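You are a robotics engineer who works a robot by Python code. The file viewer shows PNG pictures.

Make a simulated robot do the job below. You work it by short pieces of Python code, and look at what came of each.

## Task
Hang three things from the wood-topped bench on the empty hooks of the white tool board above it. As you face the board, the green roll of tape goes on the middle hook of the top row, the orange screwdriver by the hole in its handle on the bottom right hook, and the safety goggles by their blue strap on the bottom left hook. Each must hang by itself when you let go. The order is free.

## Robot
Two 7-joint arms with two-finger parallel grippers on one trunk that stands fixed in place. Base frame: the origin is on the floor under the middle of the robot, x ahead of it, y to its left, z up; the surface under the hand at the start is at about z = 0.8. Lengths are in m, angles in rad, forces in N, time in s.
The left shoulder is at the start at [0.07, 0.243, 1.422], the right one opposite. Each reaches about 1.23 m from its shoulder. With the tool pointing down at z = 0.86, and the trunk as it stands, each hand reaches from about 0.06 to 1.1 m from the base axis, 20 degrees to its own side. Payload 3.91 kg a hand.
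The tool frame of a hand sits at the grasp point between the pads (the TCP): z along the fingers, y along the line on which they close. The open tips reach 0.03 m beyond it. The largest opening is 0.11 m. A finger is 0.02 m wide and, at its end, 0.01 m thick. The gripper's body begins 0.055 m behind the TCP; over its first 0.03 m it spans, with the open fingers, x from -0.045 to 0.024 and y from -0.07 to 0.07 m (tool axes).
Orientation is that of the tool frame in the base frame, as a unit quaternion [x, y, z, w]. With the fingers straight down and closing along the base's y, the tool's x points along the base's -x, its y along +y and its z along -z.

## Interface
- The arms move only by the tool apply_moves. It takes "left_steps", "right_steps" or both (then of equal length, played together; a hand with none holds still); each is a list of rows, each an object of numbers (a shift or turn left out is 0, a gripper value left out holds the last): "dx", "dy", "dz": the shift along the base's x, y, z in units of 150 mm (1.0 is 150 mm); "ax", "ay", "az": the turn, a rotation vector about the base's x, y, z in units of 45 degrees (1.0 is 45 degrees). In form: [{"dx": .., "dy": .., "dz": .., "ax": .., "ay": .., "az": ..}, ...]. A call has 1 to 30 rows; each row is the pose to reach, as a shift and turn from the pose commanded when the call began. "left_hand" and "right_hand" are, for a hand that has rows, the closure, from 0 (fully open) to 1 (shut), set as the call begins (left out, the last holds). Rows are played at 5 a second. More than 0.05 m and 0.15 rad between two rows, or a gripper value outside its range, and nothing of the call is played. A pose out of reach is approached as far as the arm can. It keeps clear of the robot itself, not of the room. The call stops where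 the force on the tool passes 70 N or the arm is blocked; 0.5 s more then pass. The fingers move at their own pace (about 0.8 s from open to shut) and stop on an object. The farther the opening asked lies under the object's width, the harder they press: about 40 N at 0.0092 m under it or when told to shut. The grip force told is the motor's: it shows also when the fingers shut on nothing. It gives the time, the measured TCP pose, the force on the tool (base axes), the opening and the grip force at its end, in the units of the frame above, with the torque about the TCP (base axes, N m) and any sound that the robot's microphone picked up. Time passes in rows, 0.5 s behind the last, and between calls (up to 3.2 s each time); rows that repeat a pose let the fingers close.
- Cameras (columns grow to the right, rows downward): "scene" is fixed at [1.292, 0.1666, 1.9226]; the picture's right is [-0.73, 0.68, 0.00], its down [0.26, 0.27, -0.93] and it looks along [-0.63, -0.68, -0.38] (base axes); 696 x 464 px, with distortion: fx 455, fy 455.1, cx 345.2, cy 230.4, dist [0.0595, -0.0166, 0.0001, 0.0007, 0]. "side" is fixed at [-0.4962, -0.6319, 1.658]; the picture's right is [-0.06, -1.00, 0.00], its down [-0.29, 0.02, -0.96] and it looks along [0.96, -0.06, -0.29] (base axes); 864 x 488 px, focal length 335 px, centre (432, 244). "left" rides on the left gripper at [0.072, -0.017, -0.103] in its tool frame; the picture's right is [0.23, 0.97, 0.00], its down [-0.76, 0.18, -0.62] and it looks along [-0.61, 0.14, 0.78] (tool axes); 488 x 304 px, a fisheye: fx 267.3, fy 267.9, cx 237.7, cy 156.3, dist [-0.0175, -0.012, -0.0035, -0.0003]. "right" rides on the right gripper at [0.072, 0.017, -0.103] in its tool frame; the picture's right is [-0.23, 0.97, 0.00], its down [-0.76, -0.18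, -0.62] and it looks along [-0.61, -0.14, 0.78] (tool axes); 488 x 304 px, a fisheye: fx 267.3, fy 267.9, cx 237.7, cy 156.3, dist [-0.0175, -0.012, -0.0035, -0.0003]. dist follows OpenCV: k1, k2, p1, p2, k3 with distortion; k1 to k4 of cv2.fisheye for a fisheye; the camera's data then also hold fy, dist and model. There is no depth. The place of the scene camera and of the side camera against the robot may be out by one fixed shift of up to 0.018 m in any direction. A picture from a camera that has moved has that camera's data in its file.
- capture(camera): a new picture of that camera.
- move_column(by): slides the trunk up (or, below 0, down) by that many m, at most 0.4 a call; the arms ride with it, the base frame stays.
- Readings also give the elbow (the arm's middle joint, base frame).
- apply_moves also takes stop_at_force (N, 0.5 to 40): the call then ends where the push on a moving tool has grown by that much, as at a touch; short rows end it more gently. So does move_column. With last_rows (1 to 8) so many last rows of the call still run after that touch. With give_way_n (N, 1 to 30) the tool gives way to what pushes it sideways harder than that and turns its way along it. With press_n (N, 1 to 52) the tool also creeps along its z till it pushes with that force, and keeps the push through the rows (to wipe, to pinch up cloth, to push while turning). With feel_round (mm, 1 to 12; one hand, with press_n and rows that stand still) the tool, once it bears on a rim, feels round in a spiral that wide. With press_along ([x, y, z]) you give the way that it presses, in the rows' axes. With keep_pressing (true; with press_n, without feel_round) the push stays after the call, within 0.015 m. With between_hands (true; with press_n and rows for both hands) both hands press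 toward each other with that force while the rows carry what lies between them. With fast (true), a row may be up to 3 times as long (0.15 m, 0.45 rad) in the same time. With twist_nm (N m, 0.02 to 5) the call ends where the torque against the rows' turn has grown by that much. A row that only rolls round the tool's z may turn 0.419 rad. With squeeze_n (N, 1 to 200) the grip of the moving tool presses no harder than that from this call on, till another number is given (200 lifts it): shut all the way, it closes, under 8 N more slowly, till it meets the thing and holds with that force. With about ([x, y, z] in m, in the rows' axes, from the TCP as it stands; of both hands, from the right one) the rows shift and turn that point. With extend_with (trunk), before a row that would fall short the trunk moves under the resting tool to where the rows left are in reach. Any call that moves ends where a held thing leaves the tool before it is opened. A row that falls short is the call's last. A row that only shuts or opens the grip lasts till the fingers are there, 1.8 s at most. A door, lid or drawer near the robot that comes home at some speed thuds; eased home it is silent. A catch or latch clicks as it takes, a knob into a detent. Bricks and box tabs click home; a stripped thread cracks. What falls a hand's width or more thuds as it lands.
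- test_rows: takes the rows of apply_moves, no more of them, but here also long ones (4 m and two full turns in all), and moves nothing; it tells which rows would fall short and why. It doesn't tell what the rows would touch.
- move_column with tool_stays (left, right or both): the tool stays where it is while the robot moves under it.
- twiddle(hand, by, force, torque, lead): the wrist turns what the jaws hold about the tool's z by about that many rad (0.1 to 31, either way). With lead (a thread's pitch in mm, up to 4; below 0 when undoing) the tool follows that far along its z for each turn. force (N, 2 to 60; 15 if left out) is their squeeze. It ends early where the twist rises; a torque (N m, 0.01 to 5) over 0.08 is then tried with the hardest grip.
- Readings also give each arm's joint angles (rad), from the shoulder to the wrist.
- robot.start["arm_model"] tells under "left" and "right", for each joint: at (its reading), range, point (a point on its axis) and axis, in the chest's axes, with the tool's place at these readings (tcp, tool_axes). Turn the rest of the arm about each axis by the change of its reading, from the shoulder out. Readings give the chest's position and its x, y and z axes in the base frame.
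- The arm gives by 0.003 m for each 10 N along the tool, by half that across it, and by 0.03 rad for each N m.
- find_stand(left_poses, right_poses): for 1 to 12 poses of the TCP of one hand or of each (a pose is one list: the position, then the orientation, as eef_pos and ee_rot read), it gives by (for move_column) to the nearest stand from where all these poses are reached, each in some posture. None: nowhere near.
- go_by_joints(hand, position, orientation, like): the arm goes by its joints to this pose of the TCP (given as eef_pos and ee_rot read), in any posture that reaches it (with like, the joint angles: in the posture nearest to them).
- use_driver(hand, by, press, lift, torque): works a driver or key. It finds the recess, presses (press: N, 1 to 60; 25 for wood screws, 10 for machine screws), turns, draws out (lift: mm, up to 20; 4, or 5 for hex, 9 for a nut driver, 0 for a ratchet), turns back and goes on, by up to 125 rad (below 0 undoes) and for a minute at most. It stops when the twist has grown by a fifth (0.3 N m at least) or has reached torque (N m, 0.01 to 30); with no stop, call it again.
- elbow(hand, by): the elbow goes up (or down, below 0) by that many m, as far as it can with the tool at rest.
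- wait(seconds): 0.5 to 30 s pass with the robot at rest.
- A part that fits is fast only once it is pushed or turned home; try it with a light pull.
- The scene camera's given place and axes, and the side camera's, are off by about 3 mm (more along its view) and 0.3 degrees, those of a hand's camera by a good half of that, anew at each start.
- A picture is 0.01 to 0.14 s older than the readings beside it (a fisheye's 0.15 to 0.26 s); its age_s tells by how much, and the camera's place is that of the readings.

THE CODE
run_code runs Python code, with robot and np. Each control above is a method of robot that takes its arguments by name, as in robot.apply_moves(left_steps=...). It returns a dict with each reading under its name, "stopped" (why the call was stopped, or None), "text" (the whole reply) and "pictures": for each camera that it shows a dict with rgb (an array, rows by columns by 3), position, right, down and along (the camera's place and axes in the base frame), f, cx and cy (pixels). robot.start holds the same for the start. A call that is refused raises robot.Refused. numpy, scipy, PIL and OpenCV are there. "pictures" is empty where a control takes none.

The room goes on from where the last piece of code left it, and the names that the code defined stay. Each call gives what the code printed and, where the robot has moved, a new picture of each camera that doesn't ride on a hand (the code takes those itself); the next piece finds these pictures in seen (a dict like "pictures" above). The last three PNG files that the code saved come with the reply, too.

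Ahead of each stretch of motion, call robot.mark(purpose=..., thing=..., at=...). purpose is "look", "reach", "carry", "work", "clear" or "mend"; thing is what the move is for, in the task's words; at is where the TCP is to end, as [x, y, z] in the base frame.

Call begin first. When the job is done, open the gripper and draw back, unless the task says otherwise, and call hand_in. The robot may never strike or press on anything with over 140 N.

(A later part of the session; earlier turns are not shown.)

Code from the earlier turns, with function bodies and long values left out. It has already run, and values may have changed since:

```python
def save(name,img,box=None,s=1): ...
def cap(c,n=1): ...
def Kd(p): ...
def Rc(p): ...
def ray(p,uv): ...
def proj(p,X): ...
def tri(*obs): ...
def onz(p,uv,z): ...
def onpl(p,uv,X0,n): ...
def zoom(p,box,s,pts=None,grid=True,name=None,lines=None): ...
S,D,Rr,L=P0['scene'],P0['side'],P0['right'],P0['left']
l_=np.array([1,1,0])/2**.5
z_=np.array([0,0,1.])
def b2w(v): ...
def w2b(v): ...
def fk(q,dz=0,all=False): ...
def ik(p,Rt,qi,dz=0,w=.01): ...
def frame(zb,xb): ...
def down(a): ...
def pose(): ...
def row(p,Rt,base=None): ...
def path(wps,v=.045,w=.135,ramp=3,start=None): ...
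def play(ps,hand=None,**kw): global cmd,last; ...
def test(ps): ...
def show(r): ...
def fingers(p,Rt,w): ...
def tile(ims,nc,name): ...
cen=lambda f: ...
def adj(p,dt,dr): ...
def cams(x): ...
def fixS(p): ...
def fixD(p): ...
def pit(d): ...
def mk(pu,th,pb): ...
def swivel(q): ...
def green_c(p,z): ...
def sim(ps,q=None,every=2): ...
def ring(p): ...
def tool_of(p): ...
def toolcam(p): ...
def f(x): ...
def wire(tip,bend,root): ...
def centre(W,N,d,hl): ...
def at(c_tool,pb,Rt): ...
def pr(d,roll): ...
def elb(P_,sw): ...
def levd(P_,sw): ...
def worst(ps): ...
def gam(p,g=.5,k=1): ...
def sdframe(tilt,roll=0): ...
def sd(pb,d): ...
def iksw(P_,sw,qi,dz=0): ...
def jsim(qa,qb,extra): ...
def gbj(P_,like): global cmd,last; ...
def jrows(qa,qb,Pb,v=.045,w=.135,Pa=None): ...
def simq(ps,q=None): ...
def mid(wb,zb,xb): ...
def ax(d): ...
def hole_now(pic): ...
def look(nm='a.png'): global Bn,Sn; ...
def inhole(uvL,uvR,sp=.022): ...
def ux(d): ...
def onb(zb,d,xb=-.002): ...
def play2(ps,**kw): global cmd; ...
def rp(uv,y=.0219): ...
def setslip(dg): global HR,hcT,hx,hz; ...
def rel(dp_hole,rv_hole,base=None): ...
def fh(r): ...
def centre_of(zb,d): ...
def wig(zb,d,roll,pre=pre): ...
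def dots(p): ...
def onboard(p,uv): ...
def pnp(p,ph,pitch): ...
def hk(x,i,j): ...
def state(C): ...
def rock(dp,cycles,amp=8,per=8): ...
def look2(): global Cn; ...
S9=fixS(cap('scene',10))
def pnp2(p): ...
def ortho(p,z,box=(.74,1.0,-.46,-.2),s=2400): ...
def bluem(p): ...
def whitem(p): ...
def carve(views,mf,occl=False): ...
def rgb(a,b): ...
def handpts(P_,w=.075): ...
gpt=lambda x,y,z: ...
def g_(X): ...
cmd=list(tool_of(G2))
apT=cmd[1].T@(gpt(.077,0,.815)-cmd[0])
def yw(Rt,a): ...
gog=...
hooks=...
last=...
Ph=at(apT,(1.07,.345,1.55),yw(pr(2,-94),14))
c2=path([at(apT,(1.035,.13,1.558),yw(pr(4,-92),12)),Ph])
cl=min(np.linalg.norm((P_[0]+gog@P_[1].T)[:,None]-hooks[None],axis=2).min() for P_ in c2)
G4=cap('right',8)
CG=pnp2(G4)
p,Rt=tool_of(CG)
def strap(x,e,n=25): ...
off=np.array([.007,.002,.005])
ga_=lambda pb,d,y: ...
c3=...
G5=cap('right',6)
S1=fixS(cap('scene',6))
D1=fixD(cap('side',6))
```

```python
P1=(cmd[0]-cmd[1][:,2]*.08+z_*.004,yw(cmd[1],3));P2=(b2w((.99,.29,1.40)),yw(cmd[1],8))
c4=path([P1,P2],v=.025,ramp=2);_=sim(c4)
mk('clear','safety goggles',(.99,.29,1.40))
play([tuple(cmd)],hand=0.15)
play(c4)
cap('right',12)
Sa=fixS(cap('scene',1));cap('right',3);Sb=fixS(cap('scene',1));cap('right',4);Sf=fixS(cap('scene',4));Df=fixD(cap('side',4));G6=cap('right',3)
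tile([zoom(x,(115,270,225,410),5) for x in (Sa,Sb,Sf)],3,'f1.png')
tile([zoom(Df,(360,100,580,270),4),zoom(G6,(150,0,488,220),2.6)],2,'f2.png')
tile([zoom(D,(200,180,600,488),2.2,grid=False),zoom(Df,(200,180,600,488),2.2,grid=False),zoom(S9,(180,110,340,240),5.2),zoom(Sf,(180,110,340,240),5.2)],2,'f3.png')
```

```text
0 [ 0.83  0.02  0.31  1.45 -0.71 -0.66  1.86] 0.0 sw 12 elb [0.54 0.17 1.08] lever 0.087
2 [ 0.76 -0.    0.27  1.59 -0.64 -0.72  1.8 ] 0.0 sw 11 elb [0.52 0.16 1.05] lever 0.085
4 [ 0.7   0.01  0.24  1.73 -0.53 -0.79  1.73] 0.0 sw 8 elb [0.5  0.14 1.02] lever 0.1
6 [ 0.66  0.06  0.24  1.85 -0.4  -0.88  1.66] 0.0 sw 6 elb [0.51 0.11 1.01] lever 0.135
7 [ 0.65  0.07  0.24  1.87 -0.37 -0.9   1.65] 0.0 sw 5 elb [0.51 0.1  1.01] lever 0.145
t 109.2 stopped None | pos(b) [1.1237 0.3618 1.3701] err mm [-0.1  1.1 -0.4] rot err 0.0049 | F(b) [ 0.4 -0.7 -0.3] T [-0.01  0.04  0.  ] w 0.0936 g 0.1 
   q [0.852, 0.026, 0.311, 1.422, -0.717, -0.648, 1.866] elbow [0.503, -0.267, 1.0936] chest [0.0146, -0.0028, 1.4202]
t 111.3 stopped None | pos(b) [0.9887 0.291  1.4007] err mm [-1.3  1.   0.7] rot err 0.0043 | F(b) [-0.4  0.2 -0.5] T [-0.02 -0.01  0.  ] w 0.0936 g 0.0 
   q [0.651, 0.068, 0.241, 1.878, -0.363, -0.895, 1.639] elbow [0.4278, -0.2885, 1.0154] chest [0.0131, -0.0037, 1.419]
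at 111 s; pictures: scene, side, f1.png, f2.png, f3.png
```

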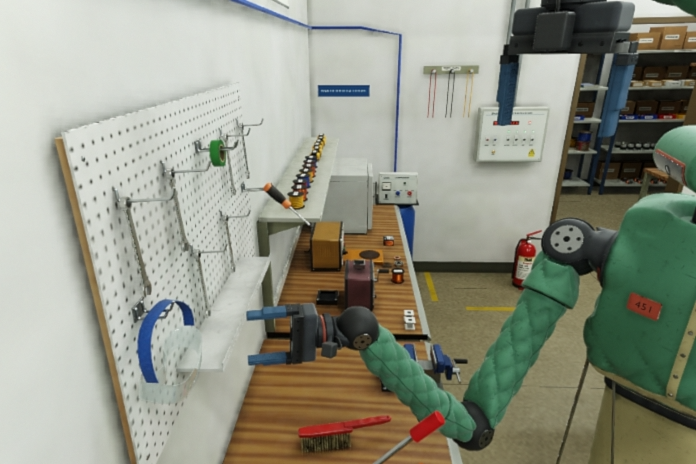

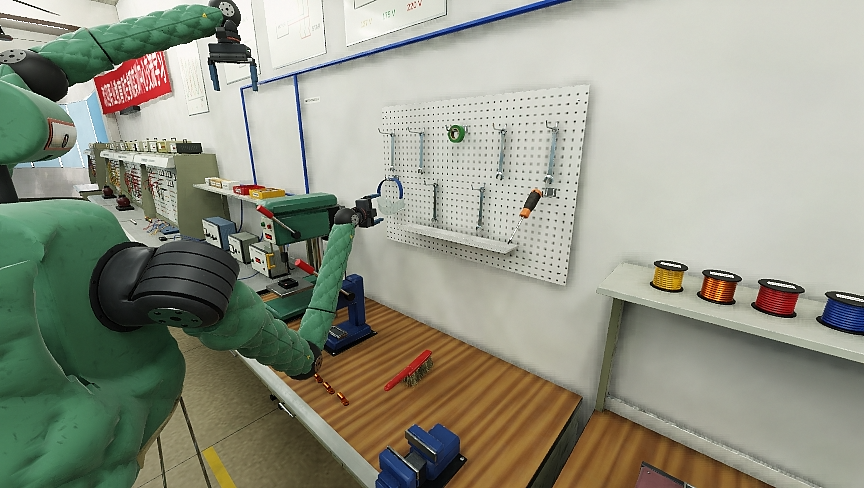

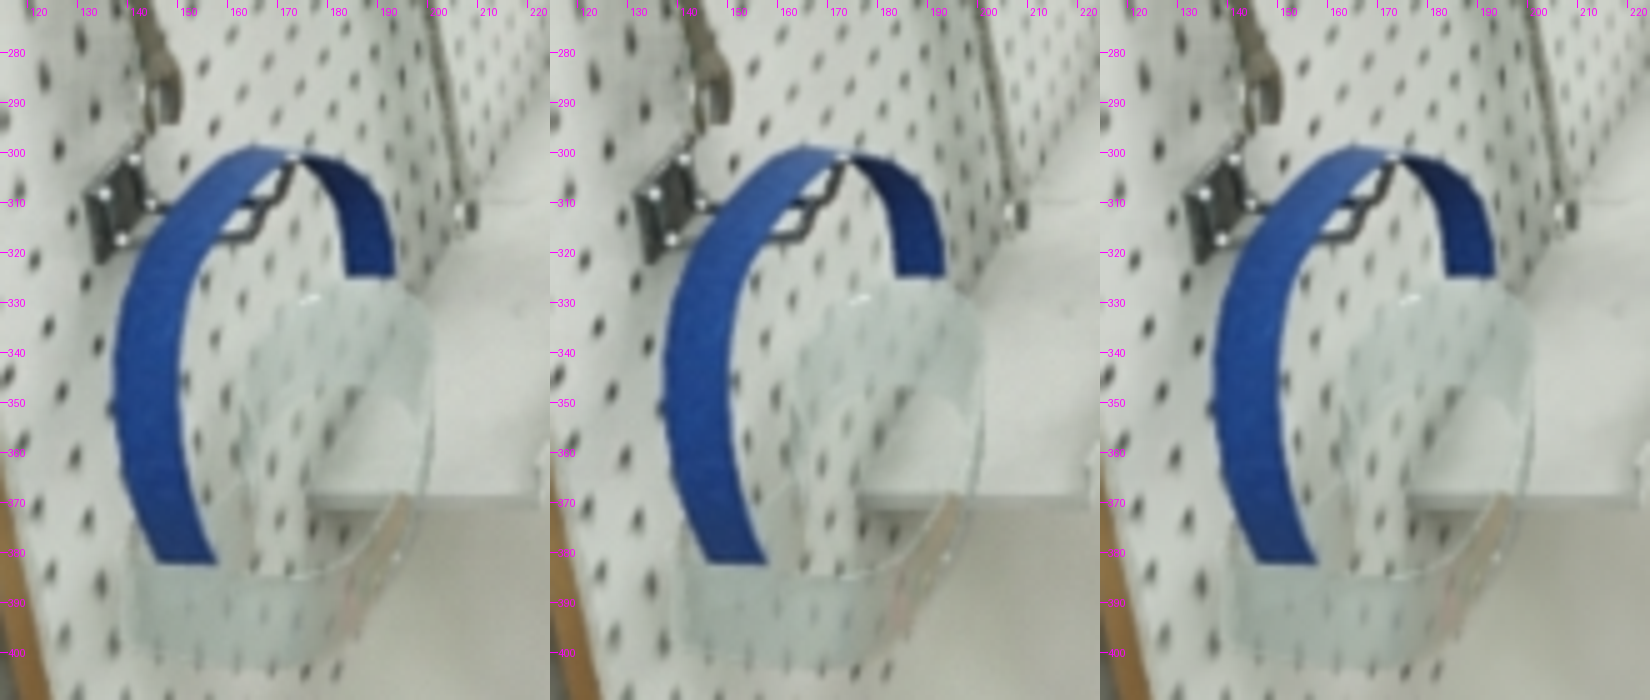

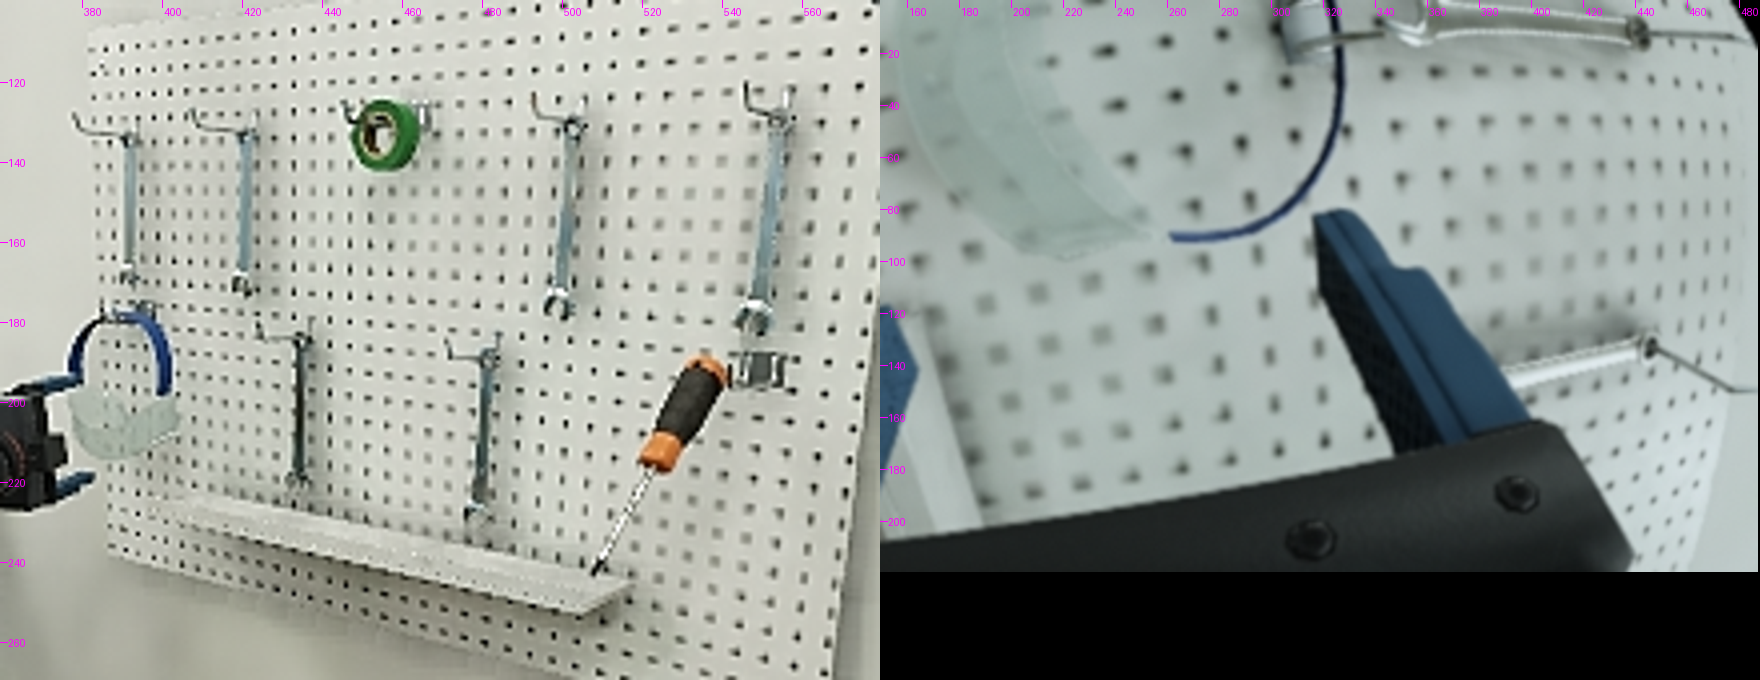

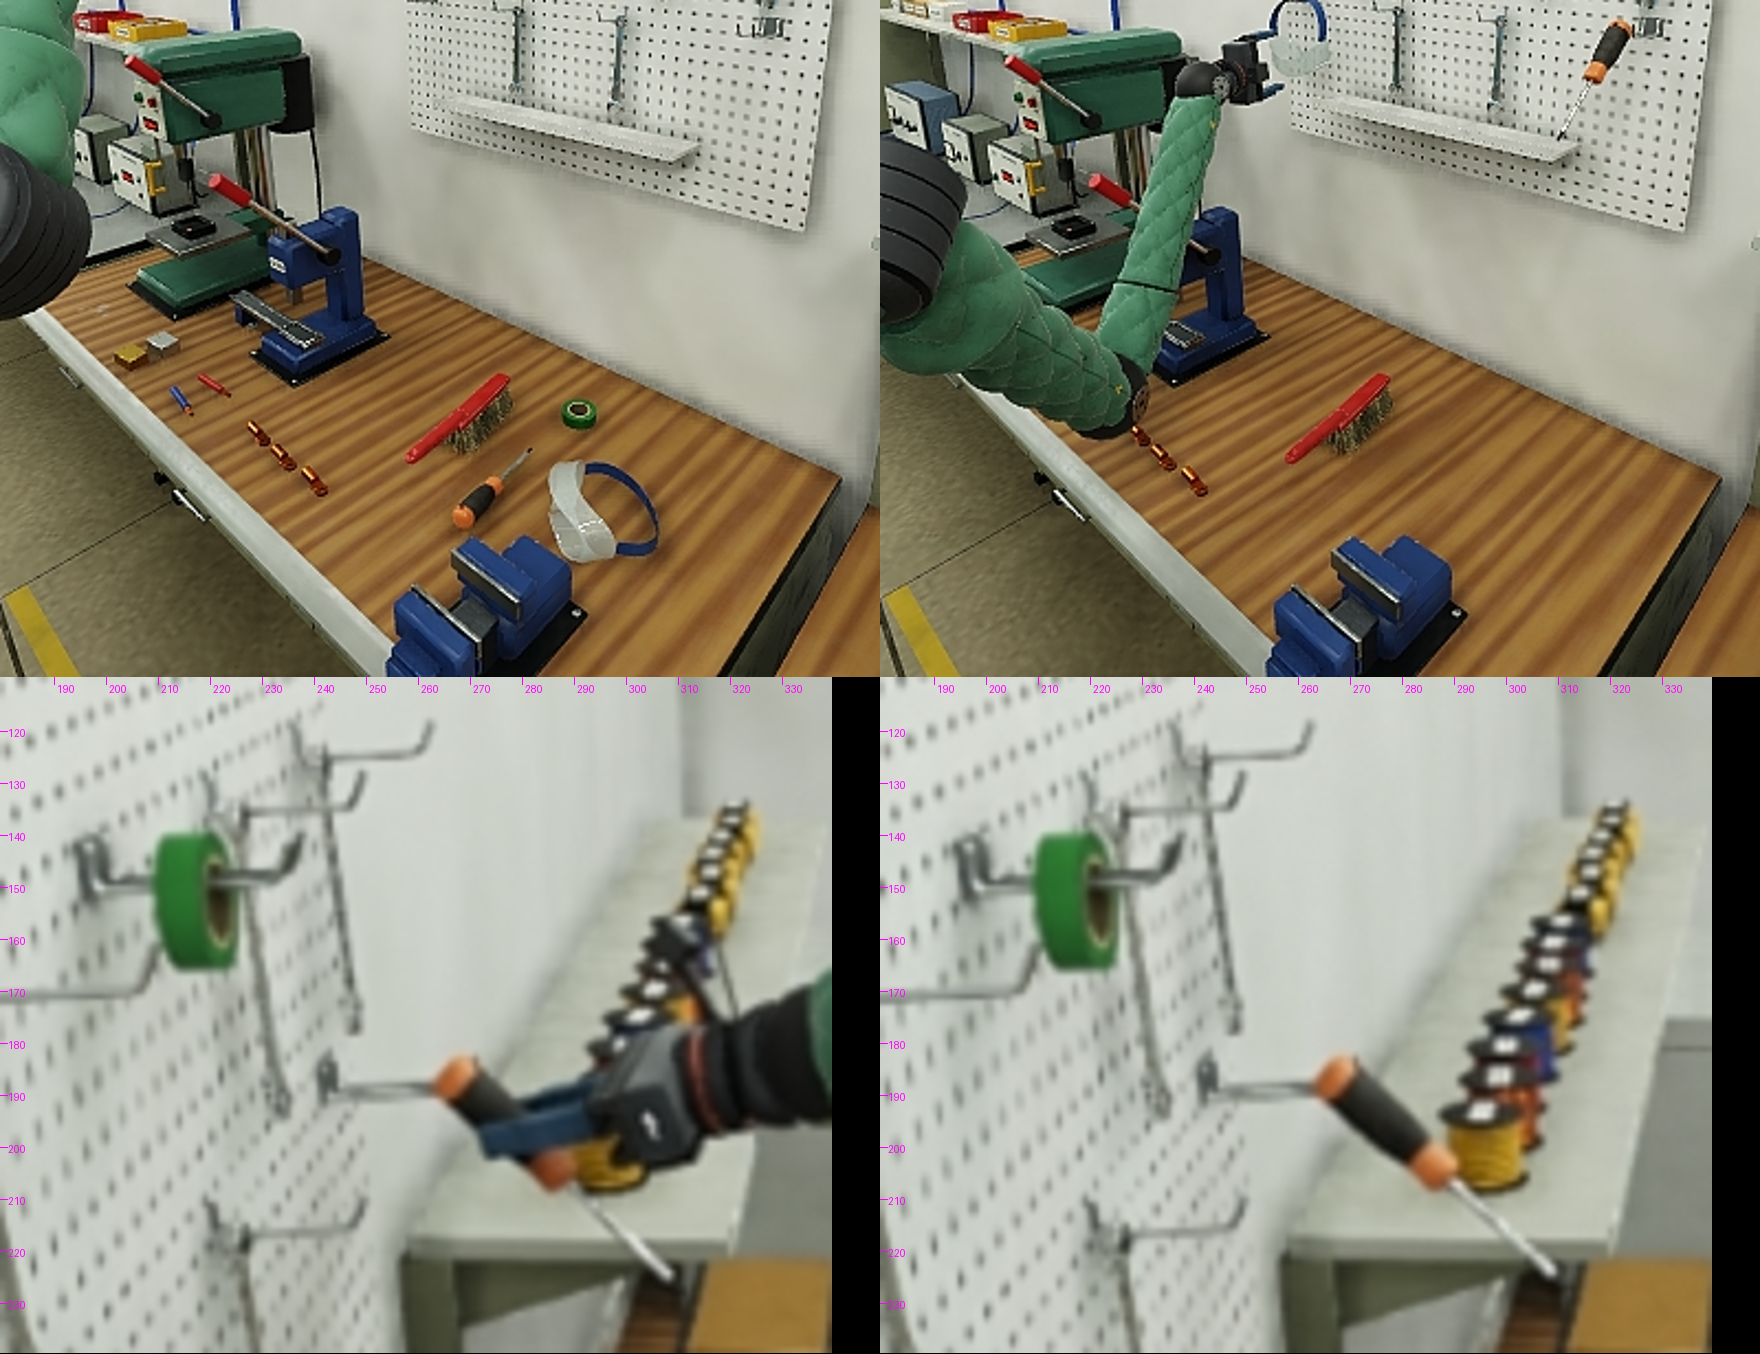

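Request:
hand_in()

```text
Handed in.
```

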